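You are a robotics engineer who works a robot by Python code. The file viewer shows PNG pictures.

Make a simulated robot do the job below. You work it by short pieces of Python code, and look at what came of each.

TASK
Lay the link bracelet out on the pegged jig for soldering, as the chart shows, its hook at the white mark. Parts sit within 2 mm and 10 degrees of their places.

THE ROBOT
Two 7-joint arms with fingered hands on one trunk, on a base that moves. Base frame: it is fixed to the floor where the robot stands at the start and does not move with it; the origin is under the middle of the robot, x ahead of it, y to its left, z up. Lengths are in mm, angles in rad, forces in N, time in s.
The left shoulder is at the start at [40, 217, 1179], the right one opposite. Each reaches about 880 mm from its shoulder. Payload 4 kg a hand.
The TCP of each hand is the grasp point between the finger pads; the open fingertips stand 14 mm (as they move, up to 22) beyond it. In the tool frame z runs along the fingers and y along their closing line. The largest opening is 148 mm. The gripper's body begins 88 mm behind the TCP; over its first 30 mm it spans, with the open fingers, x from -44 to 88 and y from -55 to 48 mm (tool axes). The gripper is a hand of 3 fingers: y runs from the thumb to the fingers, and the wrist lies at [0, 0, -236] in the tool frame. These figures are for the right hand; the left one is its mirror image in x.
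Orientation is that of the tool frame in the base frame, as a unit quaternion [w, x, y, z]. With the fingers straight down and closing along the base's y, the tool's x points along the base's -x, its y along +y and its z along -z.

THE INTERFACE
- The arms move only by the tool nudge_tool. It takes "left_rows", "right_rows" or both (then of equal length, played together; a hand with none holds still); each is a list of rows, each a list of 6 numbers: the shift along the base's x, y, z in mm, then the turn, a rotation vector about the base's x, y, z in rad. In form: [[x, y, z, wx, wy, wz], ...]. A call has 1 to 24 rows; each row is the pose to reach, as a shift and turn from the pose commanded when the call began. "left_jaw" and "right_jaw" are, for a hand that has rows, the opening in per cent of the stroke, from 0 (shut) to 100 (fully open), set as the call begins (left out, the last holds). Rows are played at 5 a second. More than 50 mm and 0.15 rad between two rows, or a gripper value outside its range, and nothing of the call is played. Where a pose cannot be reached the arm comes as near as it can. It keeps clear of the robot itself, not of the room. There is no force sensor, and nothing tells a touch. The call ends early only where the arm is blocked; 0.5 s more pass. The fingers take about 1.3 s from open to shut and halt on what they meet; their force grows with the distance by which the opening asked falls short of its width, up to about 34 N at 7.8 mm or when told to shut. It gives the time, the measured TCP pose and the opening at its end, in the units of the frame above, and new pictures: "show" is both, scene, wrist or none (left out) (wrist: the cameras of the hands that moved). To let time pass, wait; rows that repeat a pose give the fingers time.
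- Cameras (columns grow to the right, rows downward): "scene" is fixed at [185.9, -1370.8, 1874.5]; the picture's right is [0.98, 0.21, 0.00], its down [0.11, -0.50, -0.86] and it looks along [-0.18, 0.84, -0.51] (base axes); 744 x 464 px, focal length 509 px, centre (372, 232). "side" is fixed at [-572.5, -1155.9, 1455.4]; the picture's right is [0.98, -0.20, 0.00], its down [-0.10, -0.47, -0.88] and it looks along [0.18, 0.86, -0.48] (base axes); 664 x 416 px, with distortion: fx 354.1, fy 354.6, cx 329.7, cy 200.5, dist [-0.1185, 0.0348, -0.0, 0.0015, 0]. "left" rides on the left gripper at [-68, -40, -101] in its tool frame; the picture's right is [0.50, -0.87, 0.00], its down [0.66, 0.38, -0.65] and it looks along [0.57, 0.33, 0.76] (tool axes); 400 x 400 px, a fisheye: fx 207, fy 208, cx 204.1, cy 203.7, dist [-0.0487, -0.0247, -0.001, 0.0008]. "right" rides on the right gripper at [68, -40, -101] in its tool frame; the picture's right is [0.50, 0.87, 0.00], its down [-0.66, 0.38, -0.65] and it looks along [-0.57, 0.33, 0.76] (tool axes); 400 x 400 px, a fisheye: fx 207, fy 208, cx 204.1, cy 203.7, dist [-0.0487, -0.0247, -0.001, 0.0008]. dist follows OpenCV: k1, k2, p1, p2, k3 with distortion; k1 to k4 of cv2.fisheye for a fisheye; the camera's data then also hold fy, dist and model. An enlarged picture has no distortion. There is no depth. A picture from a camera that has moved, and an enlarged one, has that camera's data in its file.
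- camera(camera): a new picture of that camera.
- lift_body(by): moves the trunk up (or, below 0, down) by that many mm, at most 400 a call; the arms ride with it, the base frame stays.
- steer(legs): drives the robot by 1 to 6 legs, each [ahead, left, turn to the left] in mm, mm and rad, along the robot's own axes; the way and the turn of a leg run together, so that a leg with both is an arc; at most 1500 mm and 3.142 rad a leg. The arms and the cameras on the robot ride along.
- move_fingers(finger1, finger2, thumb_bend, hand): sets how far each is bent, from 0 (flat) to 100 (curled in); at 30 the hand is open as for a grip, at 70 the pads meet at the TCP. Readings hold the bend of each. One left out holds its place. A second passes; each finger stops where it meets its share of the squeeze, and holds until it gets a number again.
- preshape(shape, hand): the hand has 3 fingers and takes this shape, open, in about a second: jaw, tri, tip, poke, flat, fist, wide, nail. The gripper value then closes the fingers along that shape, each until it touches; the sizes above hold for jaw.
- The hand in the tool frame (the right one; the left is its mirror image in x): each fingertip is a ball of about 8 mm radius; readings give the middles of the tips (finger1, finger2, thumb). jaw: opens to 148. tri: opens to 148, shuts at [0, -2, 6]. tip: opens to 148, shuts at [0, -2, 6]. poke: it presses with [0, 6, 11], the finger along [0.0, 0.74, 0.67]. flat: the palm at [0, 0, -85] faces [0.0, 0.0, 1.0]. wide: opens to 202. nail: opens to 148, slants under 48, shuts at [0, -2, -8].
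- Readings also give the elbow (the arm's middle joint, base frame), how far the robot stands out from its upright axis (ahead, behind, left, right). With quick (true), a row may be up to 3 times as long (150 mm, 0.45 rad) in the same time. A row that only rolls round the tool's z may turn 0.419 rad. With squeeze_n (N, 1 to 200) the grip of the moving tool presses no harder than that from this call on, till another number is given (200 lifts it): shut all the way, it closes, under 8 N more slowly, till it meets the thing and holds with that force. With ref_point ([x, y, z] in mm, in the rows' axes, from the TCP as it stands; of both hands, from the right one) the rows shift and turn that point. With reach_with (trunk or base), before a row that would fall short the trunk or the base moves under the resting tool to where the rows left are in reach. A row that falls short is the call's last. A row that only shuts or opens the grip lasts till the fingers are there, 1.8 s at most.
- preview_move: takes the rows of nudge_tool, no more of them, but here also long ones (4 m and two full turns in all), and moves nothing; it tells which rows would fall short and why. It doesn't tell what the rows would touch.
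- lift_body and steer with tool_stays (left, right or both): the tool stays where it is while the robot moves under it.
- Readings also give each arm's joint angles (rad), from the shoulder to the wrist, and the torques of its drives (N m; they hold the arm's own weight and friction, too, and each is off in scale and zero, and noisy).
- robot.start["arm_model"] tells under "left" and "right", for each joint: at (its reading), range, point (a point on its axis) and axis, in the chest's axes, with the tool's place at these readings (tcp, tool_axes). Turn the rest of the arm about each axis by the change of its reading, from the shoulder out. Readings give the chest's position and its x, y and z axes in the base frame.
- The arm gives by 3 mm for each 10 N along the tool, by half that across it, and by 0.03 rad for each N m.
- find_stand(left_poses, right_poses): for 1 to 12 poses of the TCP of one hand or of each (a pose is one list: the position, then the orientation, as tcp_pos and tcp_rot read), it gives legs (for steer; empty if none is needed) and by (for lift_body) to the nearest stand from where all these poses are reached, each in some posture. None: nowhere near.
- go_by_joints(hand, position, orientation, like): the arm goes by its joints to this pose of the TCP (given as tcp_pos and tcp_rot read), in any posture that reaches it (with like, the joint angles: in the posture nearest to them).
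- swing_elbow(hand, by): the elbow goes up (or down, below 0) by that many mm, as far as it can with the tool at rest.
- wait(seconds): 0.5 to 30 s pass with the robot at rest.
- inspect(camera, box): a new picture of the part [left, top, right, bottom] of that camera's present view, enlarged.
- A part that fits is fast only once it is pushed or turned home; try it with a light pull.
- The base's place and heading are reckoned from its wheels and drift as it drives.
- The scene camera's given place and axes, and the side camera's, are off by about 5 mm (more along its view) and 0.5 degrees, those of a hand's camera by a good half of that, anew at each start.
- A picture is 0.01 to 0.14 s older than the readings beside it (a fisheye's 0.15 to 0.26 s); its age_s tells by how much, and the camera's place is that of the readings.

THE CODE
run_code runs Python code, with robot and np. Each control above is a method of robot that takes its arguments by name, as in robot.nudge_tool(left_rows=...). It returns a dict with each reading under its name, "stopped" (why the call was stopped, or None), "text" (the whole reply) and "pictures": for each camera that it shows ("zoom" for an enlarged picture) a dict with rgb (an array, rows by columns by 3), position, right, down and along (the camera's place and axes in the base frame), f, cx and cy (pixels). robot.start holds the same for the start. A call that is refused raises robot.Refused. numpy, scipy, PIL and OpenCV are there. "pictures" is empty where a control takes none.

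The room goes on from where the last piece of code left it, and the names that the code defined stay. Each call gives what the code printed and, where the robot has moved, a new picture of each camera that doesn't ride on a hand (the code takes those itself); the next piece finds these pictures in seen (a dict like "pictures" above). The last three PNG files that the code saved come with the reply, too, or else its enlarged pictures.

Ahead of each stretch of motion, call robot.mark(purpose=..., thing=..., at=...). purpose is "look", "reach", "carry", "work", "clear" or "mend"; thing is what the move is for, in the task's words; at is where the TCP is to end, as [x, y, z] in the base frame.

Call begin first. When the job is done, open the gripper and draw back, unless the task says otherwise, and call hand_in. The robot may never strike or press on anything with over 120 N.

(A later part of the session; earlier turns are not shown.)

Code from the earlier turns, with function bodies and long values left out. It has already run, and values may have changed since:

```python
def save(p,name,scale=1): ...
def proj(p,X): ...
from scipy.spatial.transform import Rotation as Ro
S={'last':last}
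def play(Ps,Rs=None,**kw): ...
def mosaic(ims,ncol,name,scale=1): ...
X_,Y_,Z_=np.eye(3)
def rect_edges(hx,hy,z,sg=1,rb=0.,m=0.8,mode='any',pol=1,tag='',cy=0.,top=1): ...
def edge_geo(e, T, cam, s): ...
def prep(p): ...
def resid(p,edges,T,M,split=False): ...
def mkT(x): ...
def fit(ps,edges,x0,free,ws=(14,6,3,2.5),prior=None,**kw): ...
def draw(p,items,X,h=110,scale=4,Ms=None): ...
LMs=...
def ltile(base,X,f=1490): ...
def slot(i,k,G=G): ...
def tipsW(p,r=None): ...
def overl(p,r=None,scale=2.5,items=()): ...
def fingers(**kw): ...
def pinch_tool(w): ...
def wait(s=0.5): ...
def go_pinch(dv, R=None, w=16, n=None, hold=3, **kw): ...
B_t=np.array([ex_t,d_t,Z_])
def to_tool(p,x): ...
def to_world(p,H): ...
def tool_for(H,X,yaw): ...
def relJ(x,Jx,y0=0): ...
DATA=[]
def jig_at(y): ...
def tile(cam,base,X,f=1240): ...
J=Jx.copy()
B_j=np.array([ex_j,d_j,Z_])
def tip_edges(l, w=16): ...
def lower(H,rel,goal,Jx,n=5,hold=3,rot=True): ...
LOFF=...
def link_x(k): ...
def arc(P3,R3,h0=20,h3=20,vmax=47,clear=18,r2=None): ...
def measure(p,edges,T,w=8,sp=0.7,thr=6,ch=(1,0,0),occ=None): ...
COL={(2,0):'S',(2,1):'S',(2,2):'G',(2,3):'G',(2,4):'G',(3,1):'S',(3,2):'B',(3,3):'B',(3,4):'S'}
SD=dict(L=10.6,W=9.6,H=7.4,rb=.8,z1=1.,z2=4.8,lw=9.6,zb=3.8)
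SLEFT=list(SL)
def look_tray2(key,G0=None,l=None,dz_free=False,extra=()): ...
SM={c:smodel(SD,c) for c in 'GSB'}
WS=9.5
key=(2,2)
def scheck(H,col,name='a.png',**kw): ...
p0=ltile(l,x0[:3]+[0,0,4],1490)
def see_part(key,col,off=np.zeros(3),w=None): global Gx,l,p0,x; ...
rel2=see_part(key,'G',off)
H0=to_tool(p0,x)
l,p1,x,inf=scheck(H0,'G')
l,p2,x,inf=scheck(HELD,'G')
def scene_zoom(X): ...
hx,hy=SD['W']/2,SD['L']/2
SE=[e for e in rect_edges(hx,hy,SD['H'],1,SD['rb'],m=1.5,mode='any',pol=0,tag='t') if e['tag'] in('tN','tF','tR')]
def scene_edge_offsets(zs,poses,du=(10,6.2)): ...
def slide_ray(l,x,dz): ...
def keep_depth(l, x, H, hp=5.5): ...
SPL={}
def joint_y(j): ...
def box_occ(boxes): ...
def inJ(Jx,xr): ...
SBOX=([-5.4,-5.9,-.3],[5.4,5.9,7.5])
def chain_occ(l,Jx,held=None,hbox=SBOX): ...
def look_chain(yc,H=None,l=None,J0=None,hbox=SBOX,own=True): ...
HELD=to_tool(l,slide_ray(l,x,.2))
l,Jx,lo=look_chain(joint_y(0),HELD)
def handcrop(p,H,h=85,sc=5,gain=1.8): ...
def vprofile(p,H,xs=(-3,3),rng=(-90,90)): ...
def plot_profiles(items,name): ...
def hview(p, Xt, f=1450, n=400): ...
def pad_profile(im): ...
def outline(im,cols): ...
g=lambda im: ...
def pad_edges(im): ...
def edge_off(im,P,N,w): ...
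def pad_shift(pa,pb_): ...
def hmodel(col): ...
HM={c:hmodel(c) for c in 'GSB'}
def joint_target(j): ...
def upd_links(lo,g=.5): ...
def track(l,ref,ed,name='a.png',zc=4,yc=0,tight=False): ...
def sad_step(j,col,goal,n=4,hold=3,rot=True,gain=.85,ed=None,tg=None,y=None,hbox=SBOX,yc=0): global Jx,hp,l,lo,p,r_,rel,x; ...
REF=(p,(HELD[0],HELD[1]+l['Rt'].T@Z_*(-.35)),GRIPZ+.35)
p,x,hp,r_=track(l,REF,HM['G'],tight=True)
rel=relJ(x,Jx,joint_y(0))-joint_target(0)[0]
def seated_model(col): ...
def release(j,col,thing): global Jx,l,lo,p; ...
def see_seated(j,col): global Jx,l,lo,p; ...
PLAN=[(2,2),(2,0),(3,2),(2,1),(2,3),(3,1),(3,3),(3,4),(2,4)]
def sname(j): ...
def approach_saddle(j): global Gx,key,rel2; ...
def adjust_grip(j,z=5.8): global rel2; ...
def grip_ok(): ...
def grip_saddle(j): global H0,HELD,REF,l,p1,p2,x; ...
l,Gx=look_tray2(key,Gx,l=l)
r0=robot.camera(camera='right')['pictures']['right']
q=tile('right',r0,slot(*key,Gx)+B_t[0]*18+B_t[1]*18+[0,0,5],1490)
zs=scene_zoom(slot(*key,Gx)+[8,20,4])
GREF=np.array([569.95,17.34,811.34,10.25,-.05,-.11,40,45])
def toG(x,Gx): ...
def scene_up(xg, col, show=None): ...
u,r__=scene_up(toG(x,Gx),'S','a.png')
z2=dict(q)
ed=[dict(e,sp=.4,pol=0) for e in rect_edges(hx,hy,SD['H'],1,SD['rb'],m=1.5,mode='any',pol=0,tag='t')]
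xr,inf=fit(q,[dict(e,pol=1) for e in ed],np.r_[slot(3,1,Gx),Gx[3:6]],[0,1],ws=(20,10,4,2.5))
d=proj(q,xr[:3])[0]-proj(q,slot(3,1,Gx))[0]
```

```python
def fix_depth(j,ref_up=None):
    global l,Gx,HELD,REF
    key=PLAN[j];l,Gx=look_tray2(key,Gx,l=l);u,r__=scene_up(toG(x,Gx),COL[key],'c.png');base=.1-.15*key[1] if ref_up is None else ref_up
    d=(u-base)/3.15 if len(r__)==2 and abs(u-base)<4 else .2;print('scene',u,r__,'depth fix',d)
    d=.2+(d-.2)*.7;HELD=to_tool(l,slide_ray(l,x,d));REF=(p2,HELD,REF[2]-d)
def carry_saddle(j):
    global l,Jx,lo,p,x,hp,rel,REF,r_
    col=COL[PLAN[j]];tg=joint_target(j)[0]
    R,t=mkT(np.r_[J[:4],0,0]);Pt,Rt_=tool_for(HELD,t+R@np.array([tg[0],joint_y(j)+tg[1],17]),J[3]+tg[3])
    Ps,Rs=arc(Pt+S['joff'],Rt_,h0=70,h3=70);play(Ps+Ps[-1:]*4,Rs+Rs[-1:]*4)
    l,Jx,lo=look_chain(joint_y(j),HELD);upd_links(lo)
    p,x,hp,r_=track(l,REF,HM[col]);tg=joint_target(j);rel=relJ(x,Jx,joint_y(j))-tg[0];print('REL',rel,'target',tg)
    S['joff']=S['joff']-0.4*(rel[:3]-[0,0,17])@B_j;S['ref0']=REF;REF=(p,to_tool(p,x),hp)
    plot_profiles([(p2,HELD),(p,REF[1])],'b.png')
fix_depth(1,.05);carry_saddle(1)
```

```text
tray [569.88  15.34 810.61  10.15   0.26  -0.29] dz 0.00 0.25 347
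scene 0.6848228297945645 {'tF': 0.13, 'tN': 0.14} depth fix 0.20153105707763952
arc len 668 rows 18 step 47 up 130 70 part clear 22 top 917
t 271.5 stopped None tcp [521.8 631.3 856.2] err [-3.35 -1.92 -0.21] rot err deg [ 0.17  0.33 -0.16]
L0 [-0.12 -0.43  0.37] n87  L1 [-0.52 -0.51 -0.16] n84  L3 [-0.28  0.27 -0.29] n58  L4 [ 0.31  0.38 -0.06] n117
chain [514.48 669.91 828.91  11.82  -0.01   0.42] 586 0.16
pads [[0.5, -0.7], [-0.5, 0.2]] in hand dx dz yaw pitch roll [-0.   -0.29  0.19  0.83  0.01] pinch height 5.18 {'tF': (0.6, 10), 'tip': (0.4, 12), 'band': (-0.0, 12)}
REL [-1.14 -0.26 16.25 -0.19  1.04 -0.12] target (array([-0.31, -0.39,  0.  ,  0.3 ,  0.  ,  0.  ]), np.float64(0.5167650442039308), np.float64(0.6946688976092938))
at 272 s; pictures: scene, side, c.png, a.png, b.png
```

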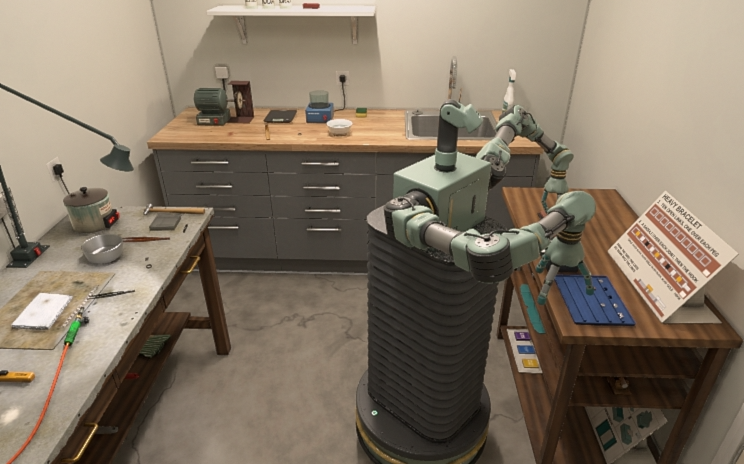

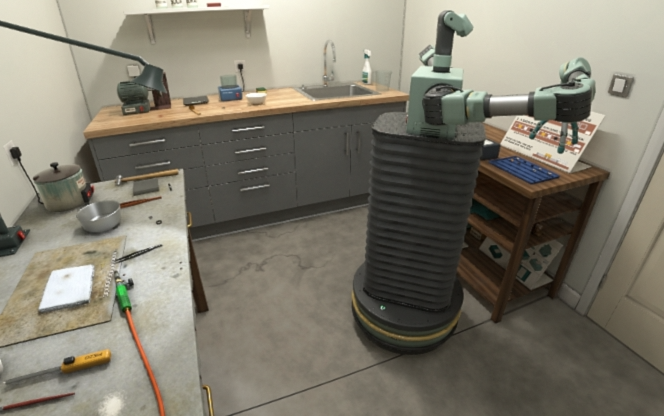

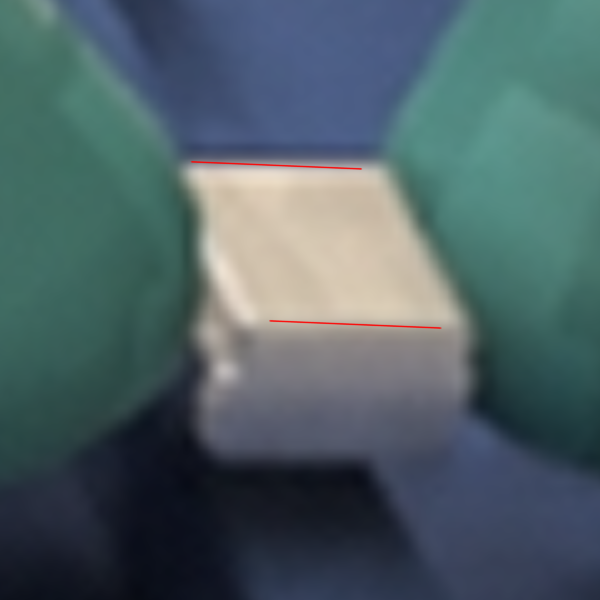

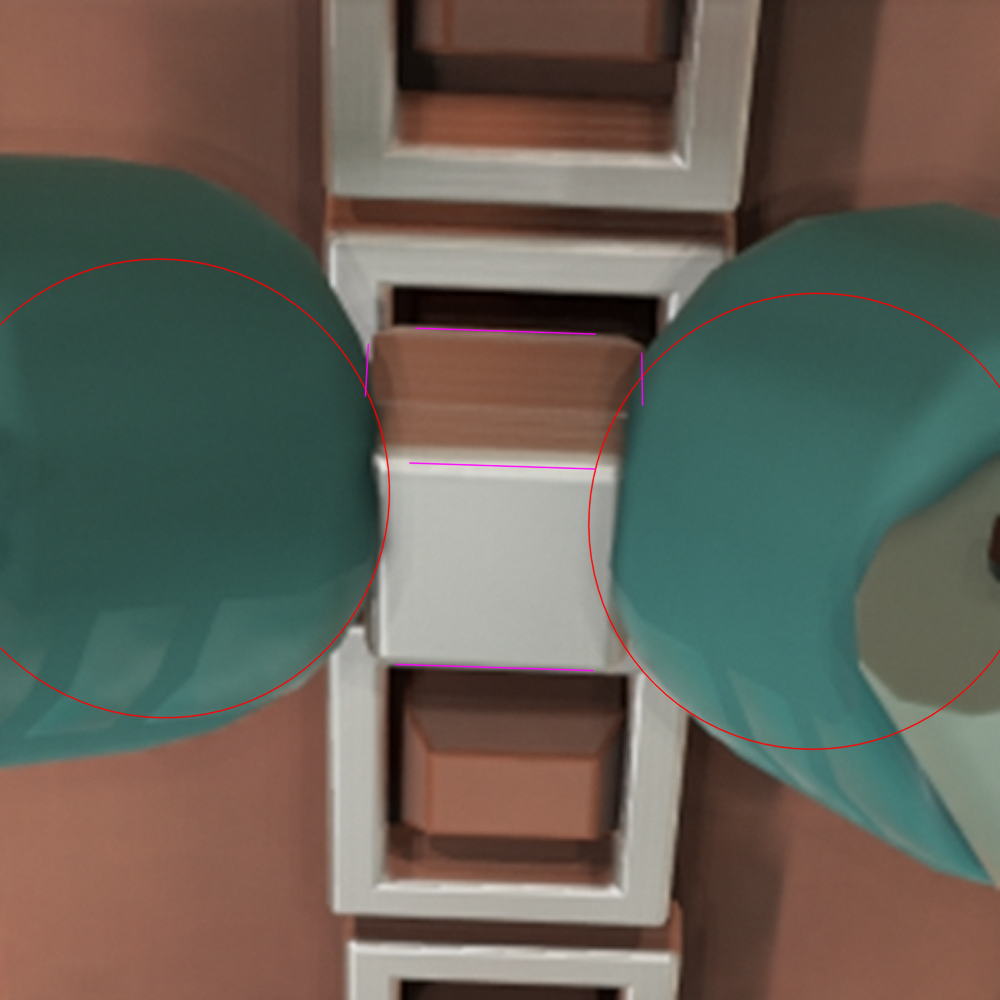

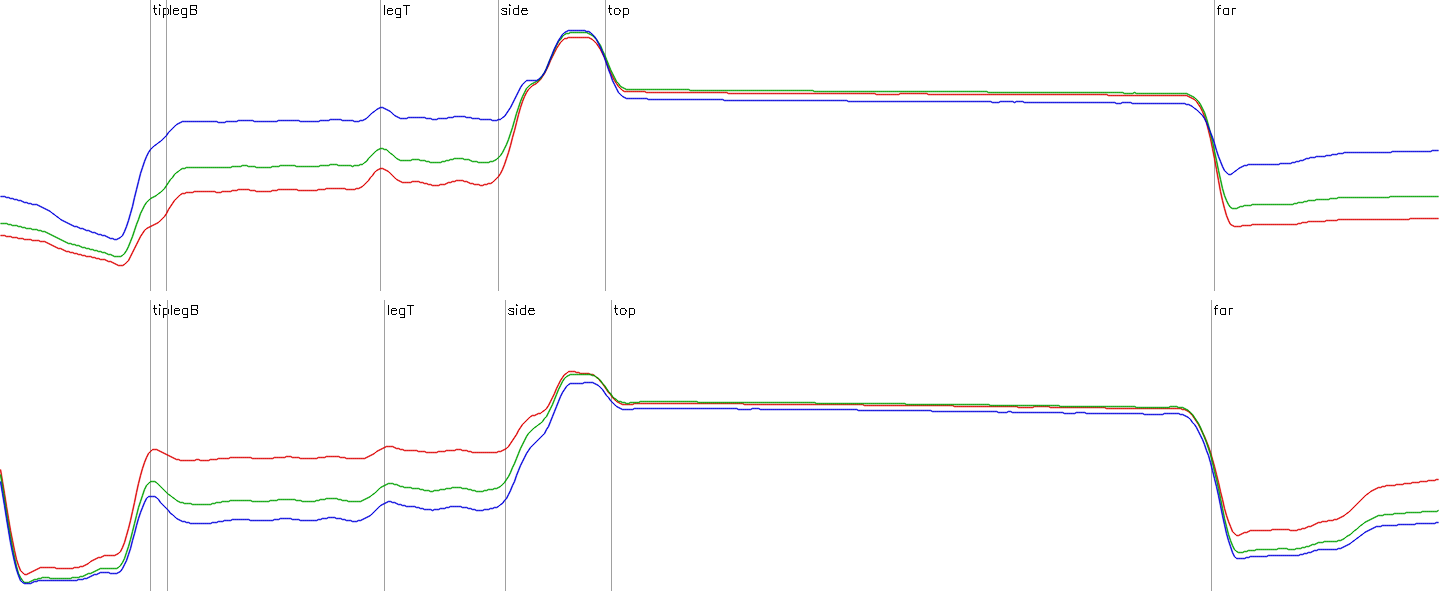

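```python
def first_step(j):
    col=COL[PLAN[j]];z=10.55-hp+.3+.3*(rel[2]-17)
    sad_step(j,col,[0,-.2,z],n=4,gain=.75)
first_step(1)
```

```text
t 273.5 stopped None tcp [524.6 632.1 846.5] err [-1.3  -1.56  0.8 ] rot err deg [-0.01  0.23 -0.  ]
L0 [-0.17 -0.43  0.02] n87  L1 [-0.35 -0.44 -0.16] n35  L2 [-0.42 -0.1  -0.35] n36  L3 [-0.52  0.23  0.04] n117  L4 [0.39 0.34 0.11] n117
chain [514.89 669.44 827.24  11.86  -0.08   0.24] 644 0.11
pads [[6.7, 7.2], [3.9, -4.3]] in hand dx dz yaw pitch roll [-0.01 -0.37  0.02  0.04  0.  ] pinch height 5.54 {'tF': (-0.4, 10), 'legVL': (0.4, 2), 'tip': (-0.3, 1), 'band': (-0.3, 2)}
REL [ 1.21 -0.39  5.37  0.32 -0.02  0.22] arm err [ 1.5  -0.18 -0.08] touch at 5.01
at 274 s; pictures: scene, side, a.png
```

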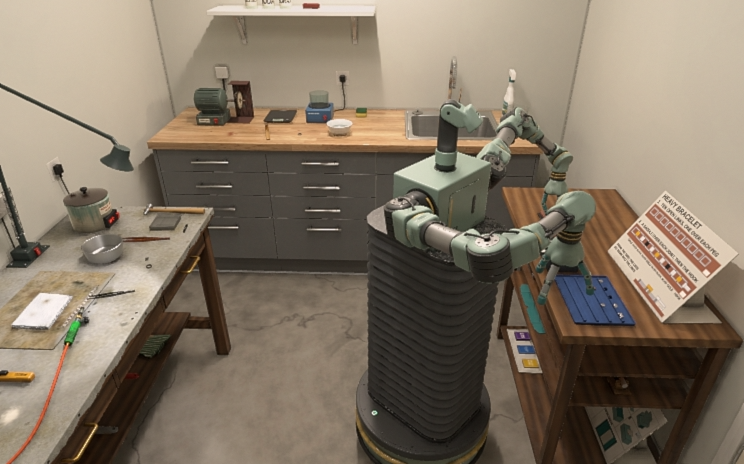

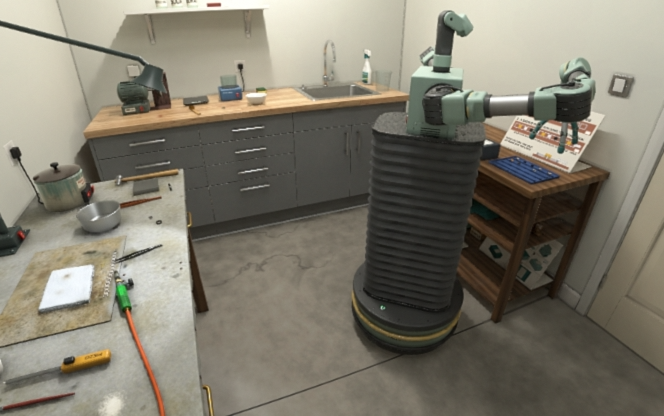

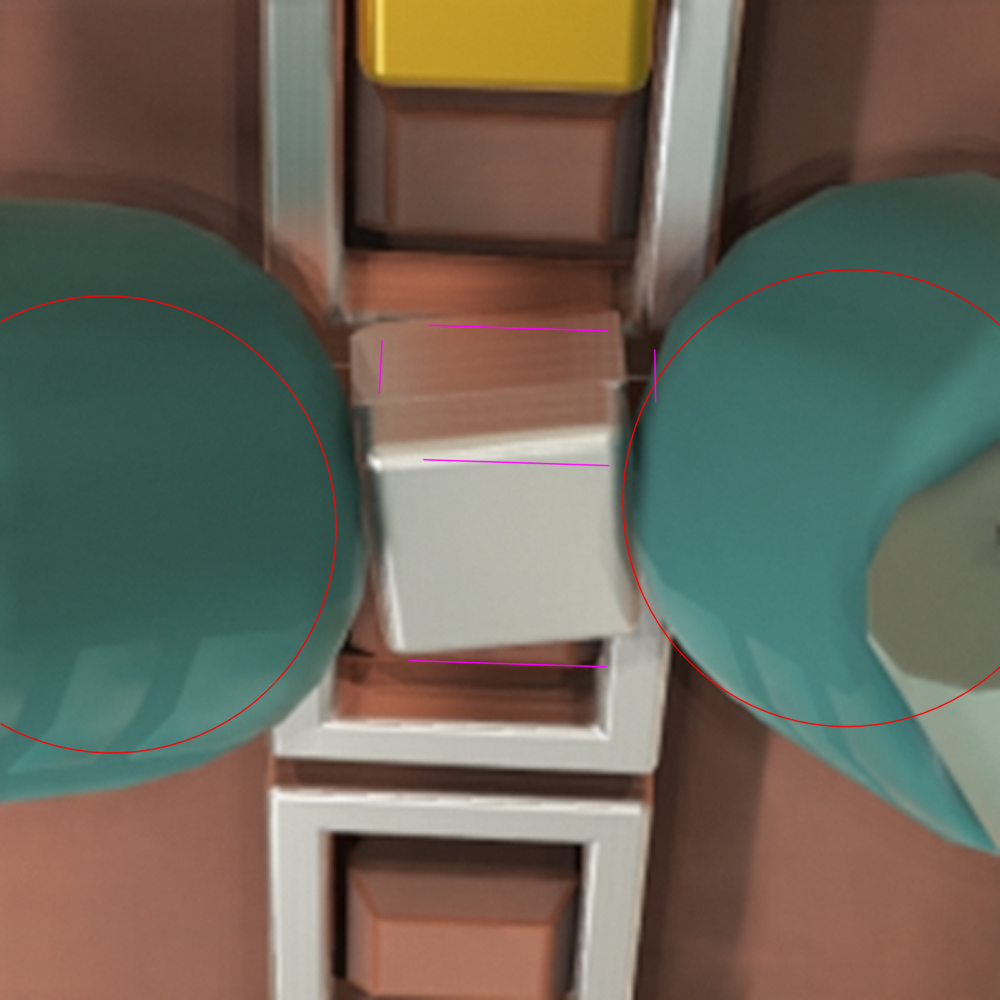

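```python
print(S['last']['left_bend'],S['last']['left_fingertips']);pm=p
wait(0.5)
l,Jx,lo=look_chain(joint_y(1),REF[1],J0=Jx);x0=to_world(l,REF[1]);p=ltile(l,x0[:3]+[0,0,4],1490);print(np.round(pad_shift(pm,p),1),tip_edges(l,WS));print(relJ(x0,Jx,joint_y(1))-joint_target(1)[0])
print((tipsW(l)-Jx[:3])@mkT(Jx)[0]-[0,joint_y(1),0])
save({'rgb':overl(p)},'a.png');mosaic([handcrop(REF[0],REF[1],gain=1.4),handcrop(p,REF[1],gain=1.4)],2,'b.png')
```

```text
[67.0, 42.0, 67.0] [[-12.7, 8.0, 5.6], [51.9, 29.8, 5.9], [-0.3, -15.1, 6.5]]
t 274.2 bend [67.0, 42.0, 67.0] tips [[-12.7, 8.0, 5.6], [0.3, -14.2, 6.0]] dist 25.73 [524.6, 632.1, 846.5]
L0 [-0.2  -0.41  0.05] n87  L1 [-0.32 -0.42 -0.21] n37  L2 [-0.34 -0.09 -0.52] n34  L3 [-0.33  0.22  0.25] n117  L4 [0.4  0.29 0.07] n117
chain [514.9  669.4  827.2   11.84  -0.06   0.37] 636 0.15
[[ 1.  -0.1]
 [-5.9  6.4]] [[-4.46 -1.76]
 [ 4.54 -0.91]]
[ 0.71 -0.3   5.76  0.3  -0.07  0.09]
[[-13.39  -0.41  11.55]
 [  3.44 -66.27  23.7 ]
 [ 12.31   0.2   10.93]]
at 274 s; pictures: scene, side, a.png, b.png
```

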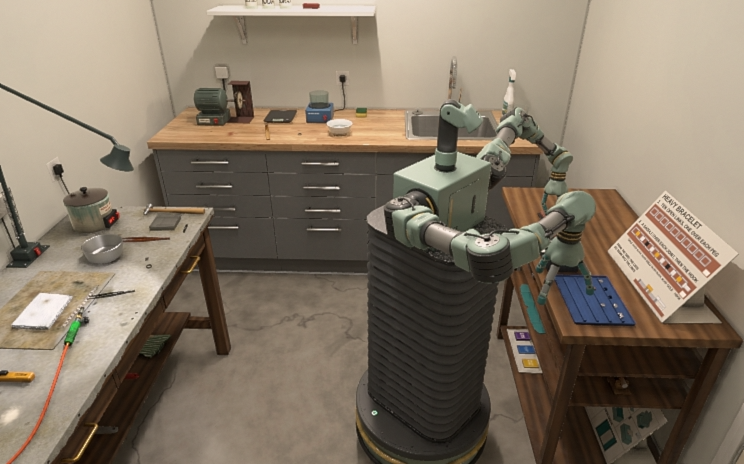

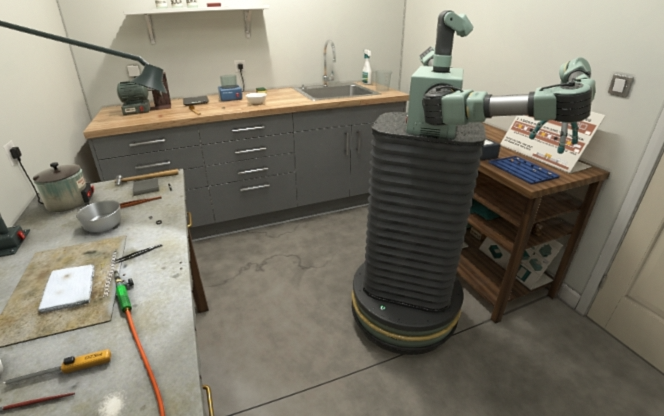

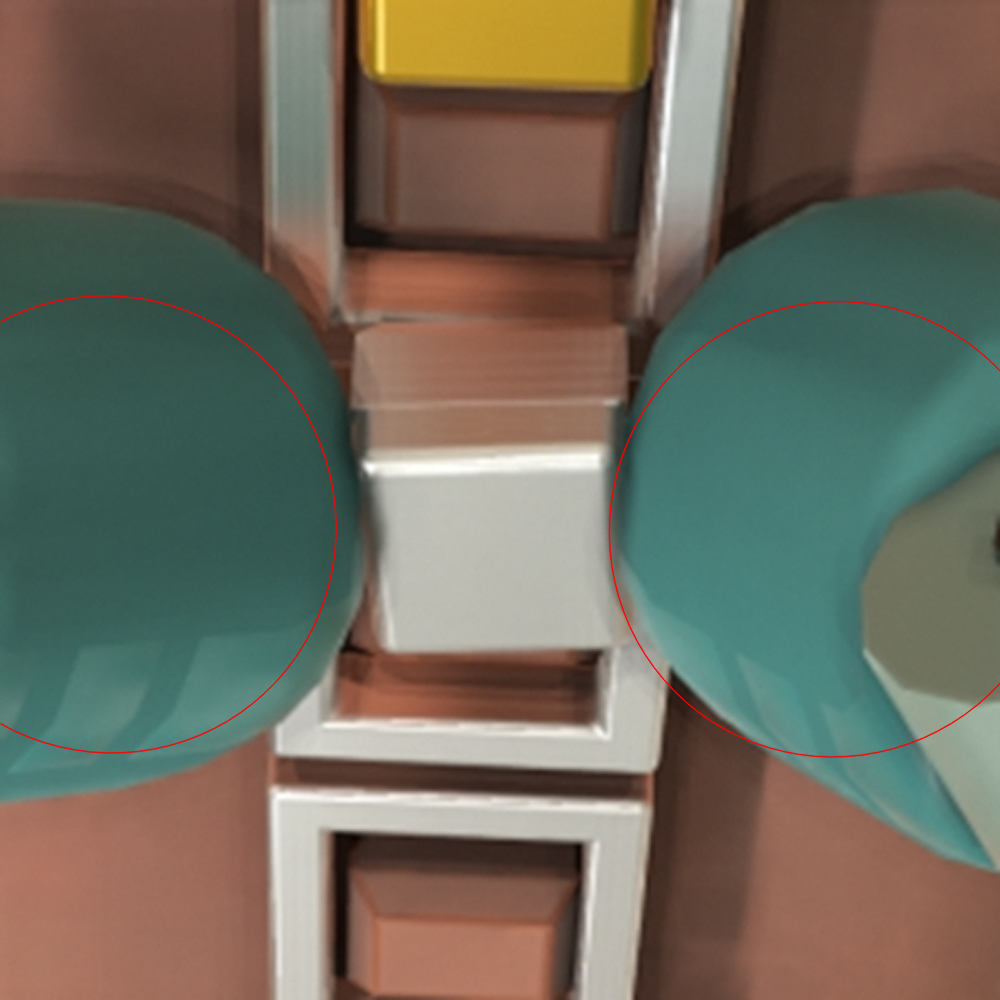

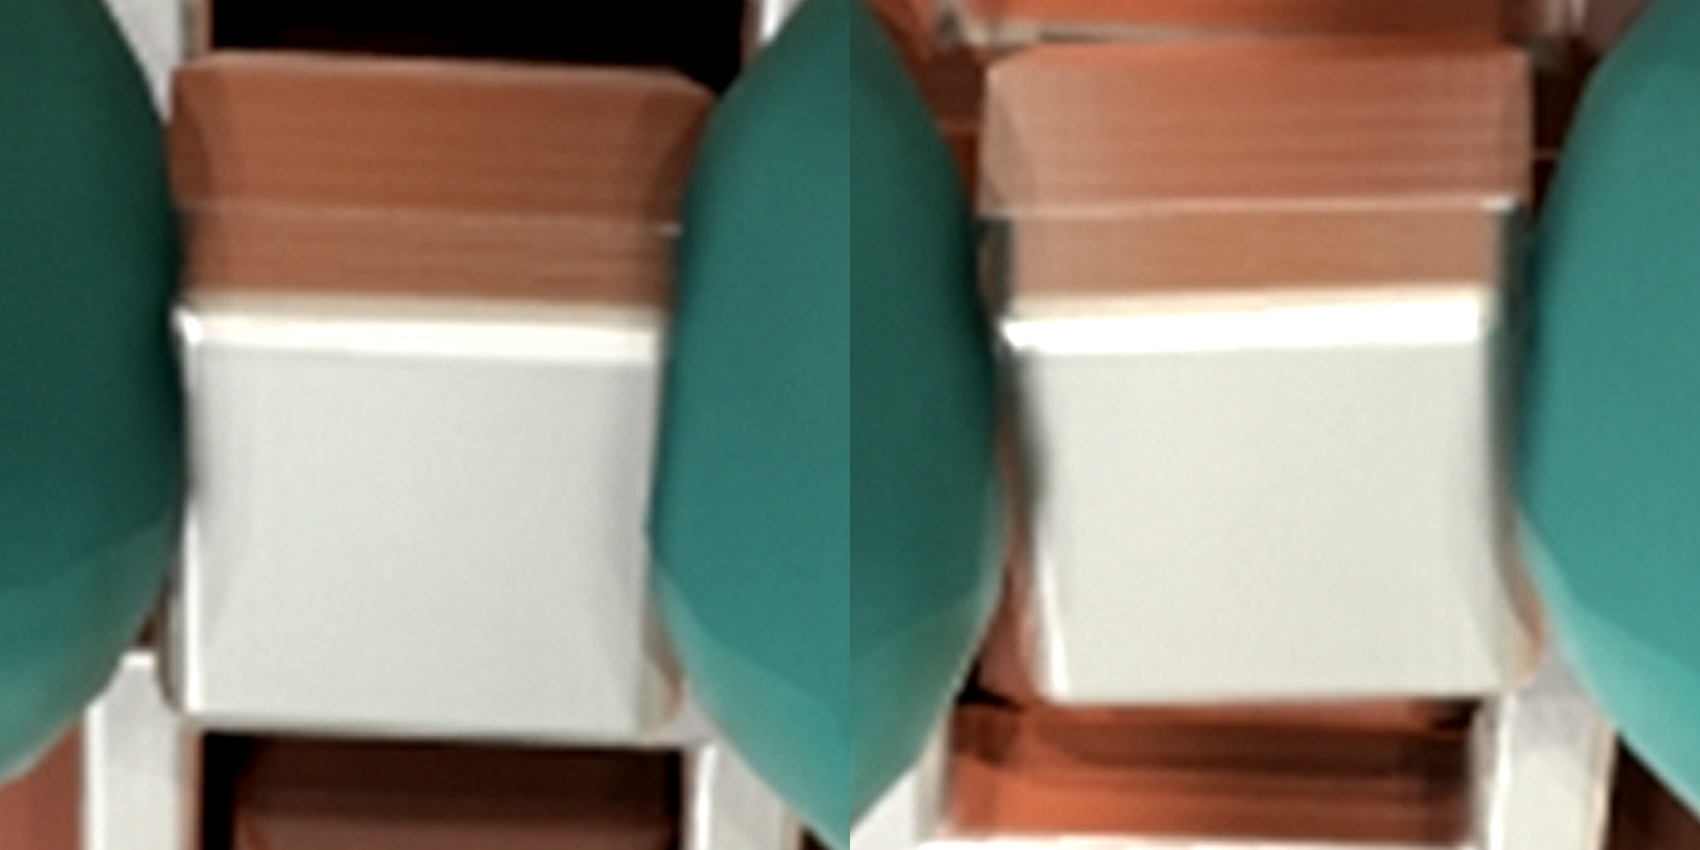

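```python
def free_fit(l,H,col,hp,name='a.png',dyaw=0):
    x0=to_world(l,H);p=ltile(l,x0[:3]+[0,0,4],1490);ed=HM[col]+[e for e in SM[col] if e['tag']=='legT'];ed=[dict(e,thr=2) if e['tag']=='legT' else e for e in ed]
    x0[3]+=dyaw;x,inf=fit(p,[e for e in ed if e['tag'] in('band','tF','legVL','legVR')],x0,[0,1,3],ws=(12,6),thr=3)
    x,inf=fit(p,ed,x,[0,1,3,4,5],prior=[9,9,9,9,5,.7],ws=(5,3,2.5),thr=3)
    print({ed[i]['tag']:(round(float(np.median(r)/ed[i]['w']),1),len(r)) for i,r in resid(p,ed,mkT(x),inf['M'][0],True).items()})
    x=keep_depth(l,x,H,hp);save({'rgb':overl(p,items=[(ed,mkT(x),(255,0,255))])},name);return p,x
p,x=free_fit(l,REF[1],'S',REF[2],dyaw=4);rel=relJ(x,Jx,joint_y(1))-joint_target(1)[0];print(rel)
print(np.round(pad_shift(REF[0],p),1))
```

```text
{'tF': (-0.3, 10), 'legVL': (0.0, 6), 'tip': (-0.5, 12), 'band': (0.1, 12), 'legT': (-0.1, 11)}
[0.61 0.55 5.69 4.83 4.48 0.  ]
[[ 4.2  5.8]
 [ 3.3 -5.7]]
at 274 s; pictures: a.png
```

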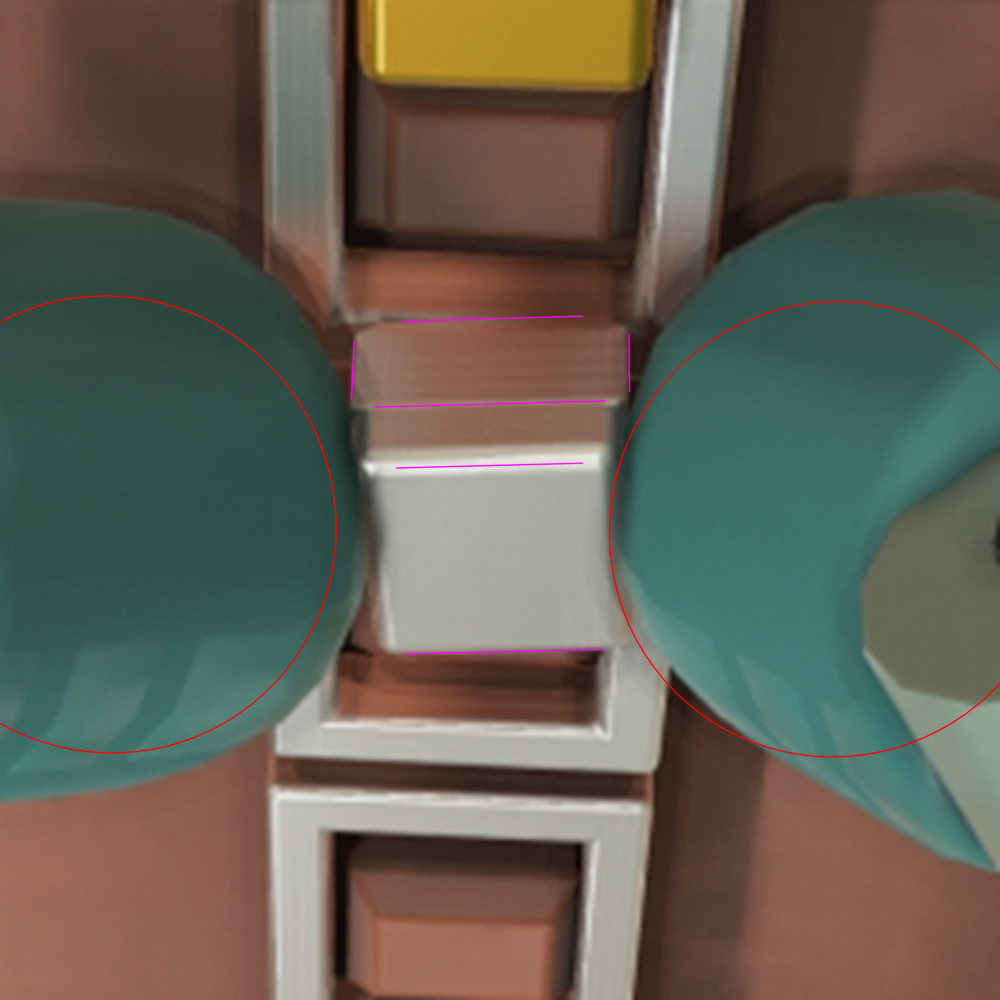

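```python
def sad_step(j,col,goal,n=4,hold=3,rot=True,gain=.85,ed=None,tg=None,y=None,hbox=SBOX,yc=0):
    global l,Jx,p,x,rel,hp,lo,r_,REF
    tg=joint_target(j)[0] if tg is None else tg;y=joint_y(j) if y is None else y
    g=np.array(goal,float);g[:2]=rel[:2]+(g[:2]-rel[:2])*gain;H=to_tool(p,x);r0_=rel.copy()
    lower(H,rel,g,Jx,n=n,hold=hold,rot=rot)
    l,Jx,lo=look_chain(y,H,J0=Jx,hbox=hbox);p,x,hp,r_=track(l,REF,ed or HM[col],yc=yc,tight=True)
    ps=pad_shift(REF[0],p);S['moved']=np.abs(ps).max()>2 or any(v[1]<6 for k,v in r_.items() if k in('band',))
    if S['moved'] and ed is None:
        print('grip has shifted');p,x=free_fit(l,REF[1],col,REF[2]);REF=(p,to_tool(p,x),REF[2]);hp=REF[2]
    rel=relJ(x,Jx,y)-tg
    print('REL',rel,'arm err',rel[:3]-g,'touch at %.2f'%(10.55-hp));DATA.append(dict(y=y,cmd=g-r0_[:3],rot=-r0_[3:]*rot,err=rel[:3]-g,rerr=rel[3:]))
REF=(p,to_tool(p,x),REF[2])
sad_step(1,'S',[0,-.1,6.1],n=3,gain=.8)
```

```text
t 275.4 stopped None tcp [523.2 633.9 847.8] err [-1.66 -0.06  1.24] rot err deg [0.04 0.33 0.15]
L0 [-0.18 -0.42  0.08] n101  L1 [-0.3  -0.1  -0.02] n59  L3 [-0.43  0.17 -0.55] n121  L4 [0.34 0.31 0.14] n134
chain [514.2  669.92 829.04  11.98   0.03   0.06] 660 0.16
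pads [[1.4, -0.1], [-0.5, 0.0]] in hand dx dz yaw pitch roll [-0.02 -0.03  0.14 -0.02  0.04] pinch height 5.20 {'tF': (-0.5, 10), 'legVL': (0.2, 6), 'tip': (-0.3, 12), 'band': (0.5, 12)}
REL [ 0.27 -0.36  6.36  0.24 -0.21  0.64] arm err [ 0.15 -0.39  0.26] touch at 5.35
at 275 s; pictures: scene, side, a.png
```

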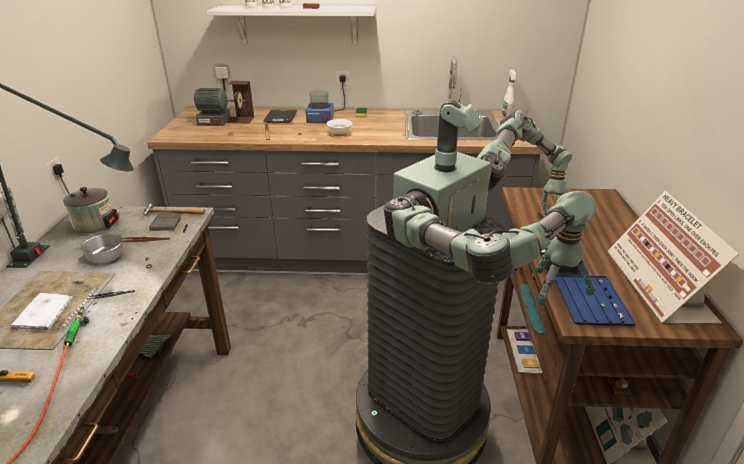

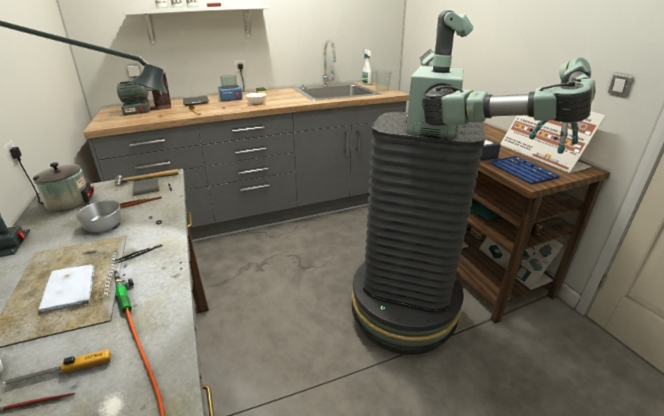

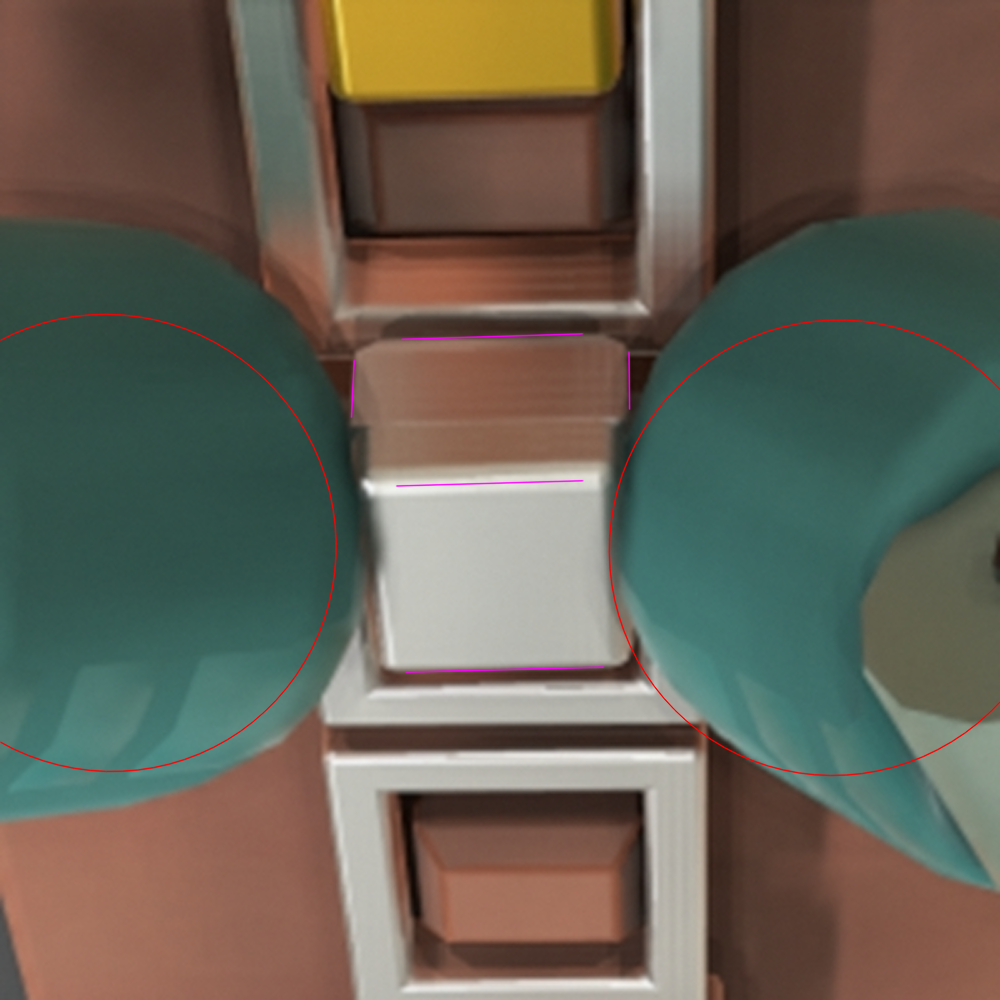

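```python
def local_links(j,p,x,show='a.png'):
    # lengthwise places of the joint's two links, from their cross edges in the close-up
    o2=box_occ([(x,[-5.1,-5.5,-.1],[5.1,5.5,7.2])]+[(inJ(Jx,[0,joint_y(i),.3,0,0,0]),[-5.9,-6.3,3],[5.9,6.3,7.5]) for i in SPL if i!=j]);out={};it=[]
    for k in(j,j+1):
        ed=[dict(e,a=e['a']*[min(1,4/abs(e['a'][0])),1,1],b=e['b']*[min(1,4/abs(e['b'][0])),1,1],sp=.5) for e in LMs if e['tag'] in('iF','oF','iN','oN')];xk=inJ(Jx,link_x(k));T=mkT(xk)
        M=measure(p,ed,T,7,occ=o2,thr=4);r=resid(p,ed,T,M,True);d={}
        for i,v in r.items():
            if len(v)<6: continue
            Q=edge_geo(ed[i],T,p['position'],[.5])[0];g=(proj(p,Q+T[0][:,1])-proj(p,Q))[0]@M[i][2][0];d[ed[i]['tag']]=round(float(LOFF[k][1]+np.median(v)/g),2)
        out[k]=d;it.append((ed,T,(255,0,255)))
    print('link y',out,'table',LOFF[j][1],LOFF[j+1][1])
    if show: save({'rgb':overl(p,items=it)},show)
    return out
local_links(1,p,x);local_links(2,p,x,None)
```

```text
link y {1: {'iF': -0.06}, 2: {'oF': -0.2}} table -0.67 -0.11
link y {2: {'oF': -0.2}, 3: {'oN': 0.19, 'iN': 0.01}} table -0.11 0.218
at 275 s; pictures: a.png
```

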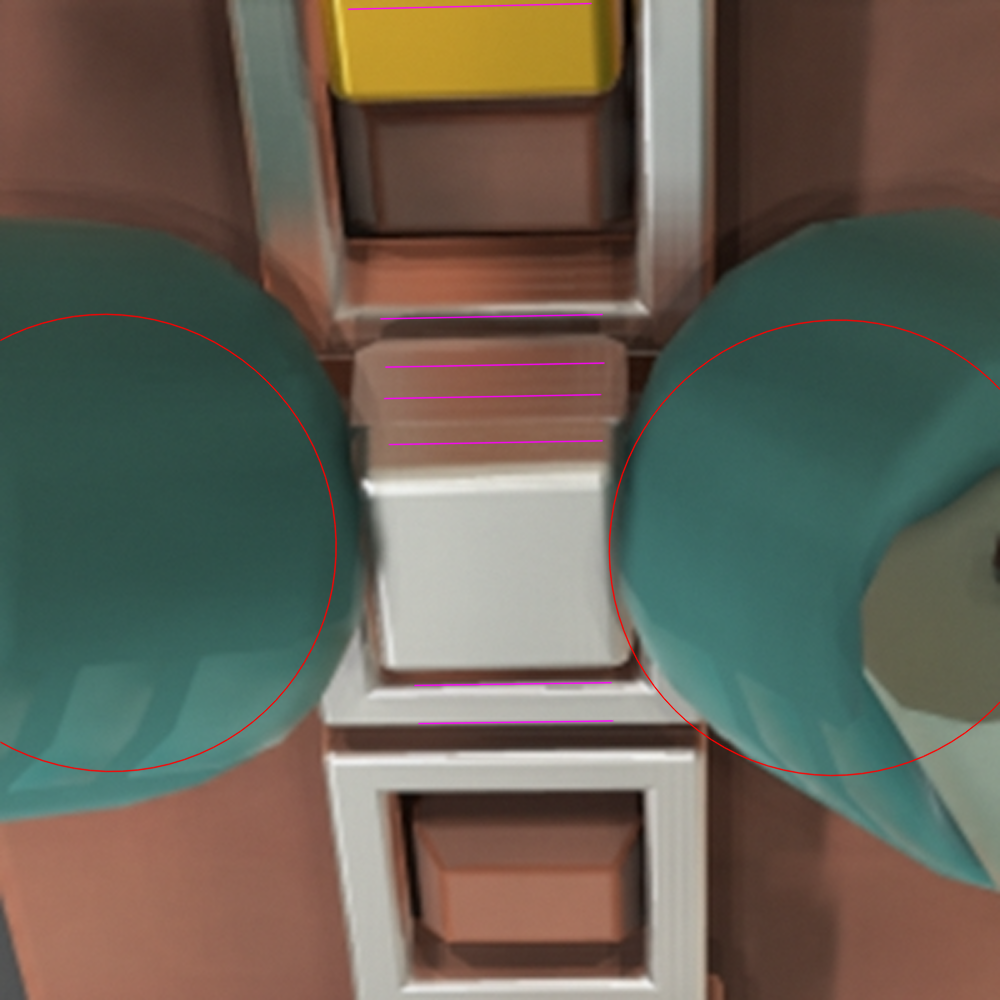

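```python
LOFF[1]=(-.32,-.15,0.);LOFF[2]=(-.35,-.17,-.1);LOFF[0]=(-.18,-.42,.1)
rel=relJ(x,Jx,joint_y(1))-joint_target(1)[0];print(rel)
sad_step(1,'S',[0,0,6.0],n=2,rot=False,gain=.75);local_links(1,p,x,'b.png')
```

```text
[ 0.29 -0.59  6.36  0.59 -0.21  0.64]
t 276.5 stopped None tcp [523.2 633.9 847.8] err [-1.35 -0.45  1.6 ] rot err deg [0.04 0.33 0.15]
L0 [-0.17 -0.4   0.  ] n101  L1 [-0.32 -0.13 -0.01] n49  L3 [-0.39  0.19 -0.49] n122  L4 [0.38 0.35 0.21] n134
chain [514.22 669.7  829.07  11.98  -0.03   0.01] 671 0.1
pads [[1.3, -0.1], [-0.5, -0.0]] in hand dx dz yaw pitch roll [-0.02 -0.02  0.11 -0.02  0.03] pinch height 5.19 {'tF': (-0.6, 10), 'legVL': (0.2, 6), 'tip': (-0.3, 12), 'band': (0.6, 12)}
REL [ 0.32 -0.35  6.27  0.57 -0.13  0.69] arm err [ 0.24 -0.2   0.27] touch at 5.36
link y {1: {'iF': -0.03}, 2: {'oF': -0.24, 'iF': -0.06}} table -0.15 -0.17
at 277 s; pictures: scene, side, a.png, b.png
```

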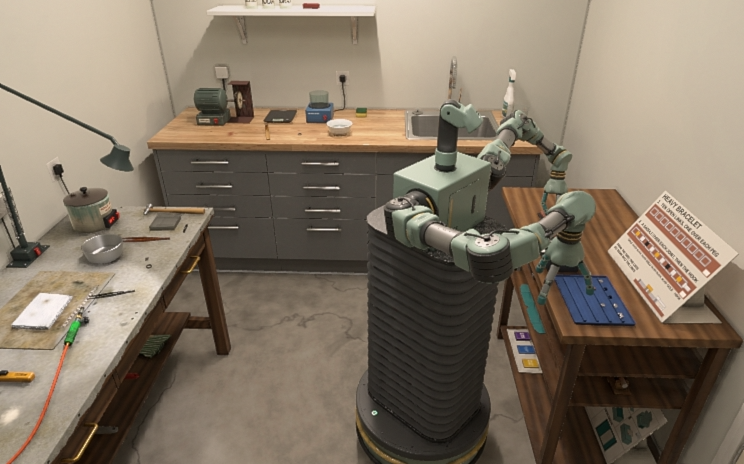

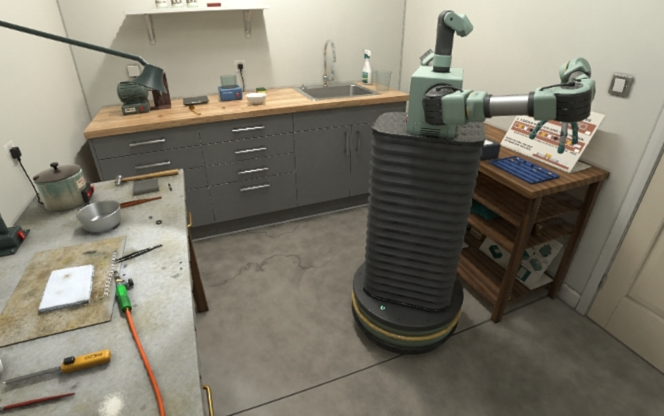

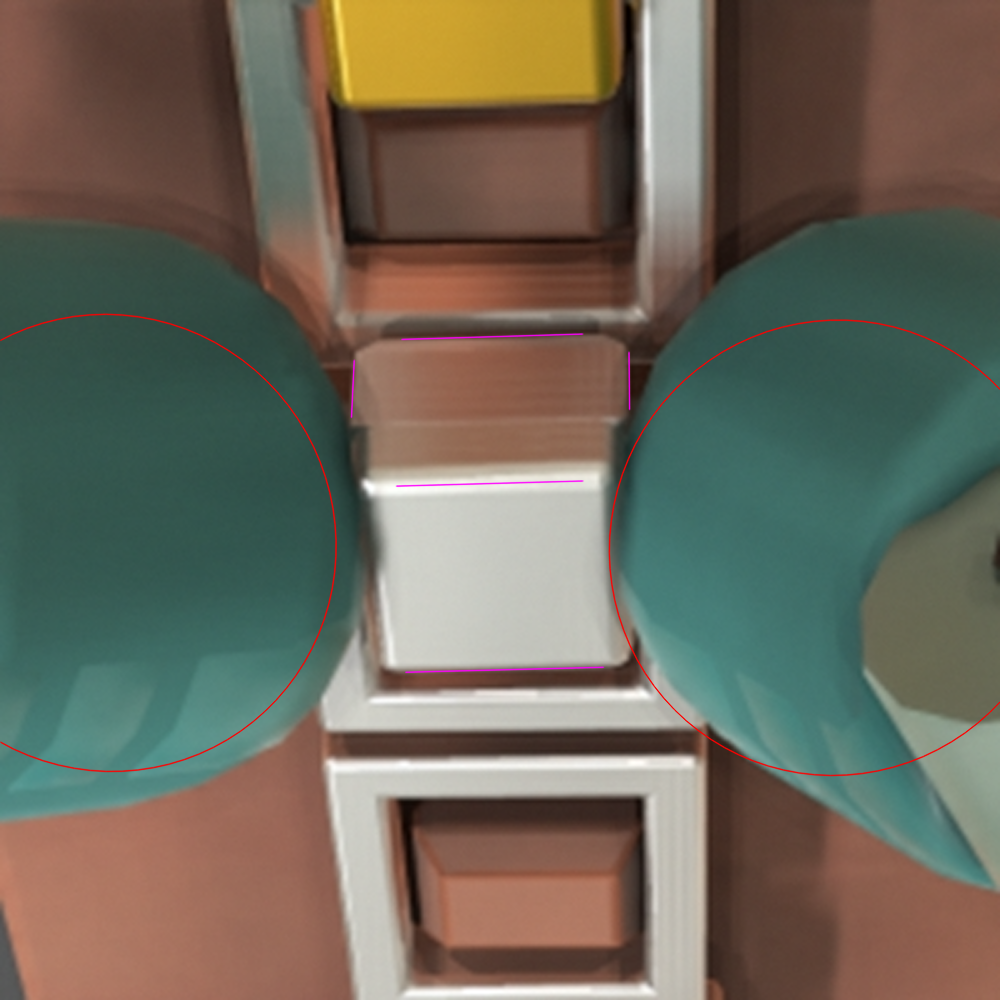

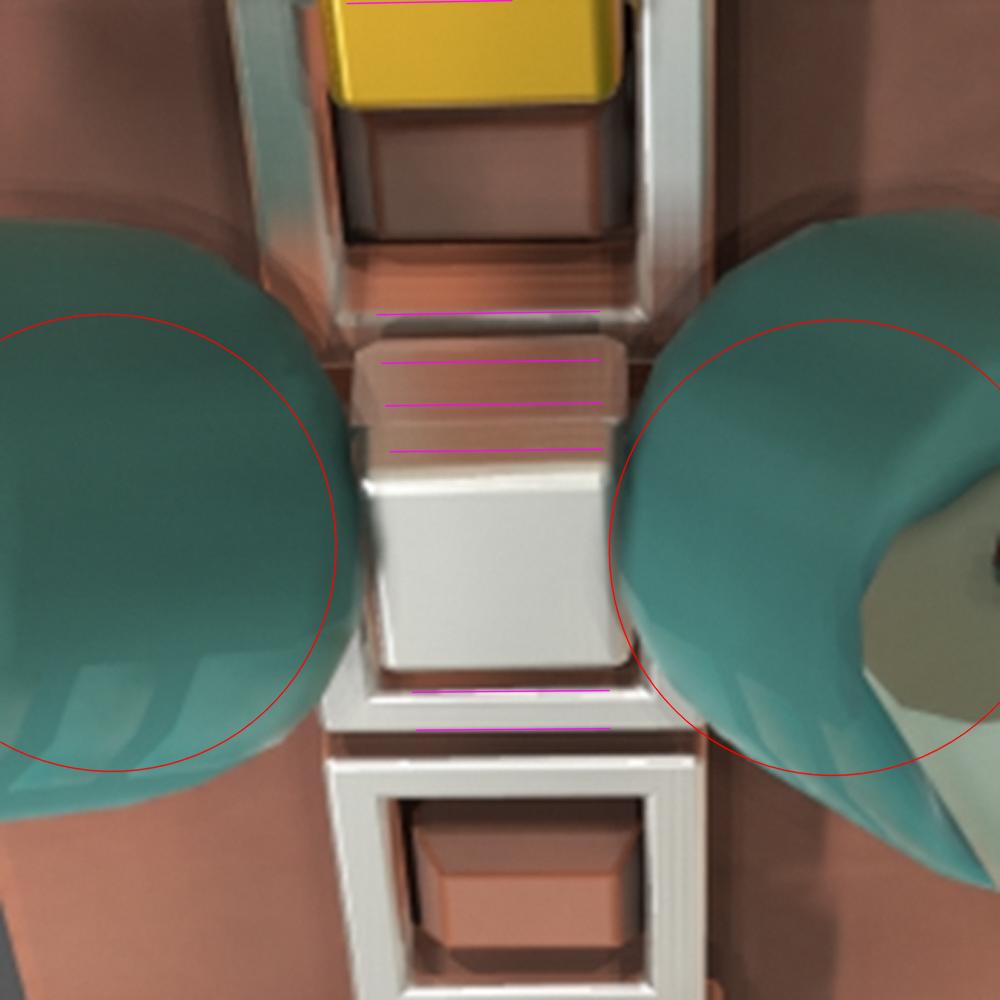

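```python
sad_step(1,'S',[0,.08,5.9],n=2,rot=False,gain=1.)
if abs(rel[0])<.5 and -.25<rel[1]<.4 and not S['moved']: xs=release(1,'S',sname(1))
```

```text
t 277.6 stopped None tcp [521.7 632.9 847. ] err [-2.45 -1.8   1.17] rot err deg [0.04 0.33 0.15]
L0 [-0.15 -0.42  0.06] n101  L1 [-0.35 -0.12 -0.23] n43  L3 [-0.45  0.12 -0.37] n123  L4 [0.31 0.42 0.17] n134
chain [514.98 669.73 827.96  11.79  -0.01  -0.04] 678 0.13
pads [[1.6, -0.2], [-0.5, 0.0]] in hand dx dz yaw pitch roll [-0.01 -0.04  0.47 -0.    0.06] pinch height 5.22 {'tF': (-0.4, 10), 'legVL': (0.2, 6), 'tip': (-0.6, 12), 'band': (0.4, 12)}
REL [-0.29 -0.21  5.64  0.95 -0.12  0.63] arm err [-0.29 -0.29 -0.26] touch at 5.33
t 279.0 None bend [65.0, 42.0, 65.0] tips [[-15.4, 8.2, 5.9], [0.0, -17.1, 5.9]] dist 29.62
L0 [-0.19 -0.42  0.07] n101  L1 [-0.29 -0.14  0.06] n43  L2 [-0.18 -0.   -0.31] n43  L3 [-0.38  0.14  0.37] n134  L4 [ 0.29  0.36 -0.05] n134
chain [515.01 669.73 828.01  11.8    0.01  -0.06] 712 0.15
seated [ 0.14 -0.    0.3   0.84  0.    0.  ] 33 0.24 {'tL': (-0.0, 11), 'tF': (-0.1, 10), 'band': (-0.3, 12)}
at 279 s; pictures: scene, side, a.png
```

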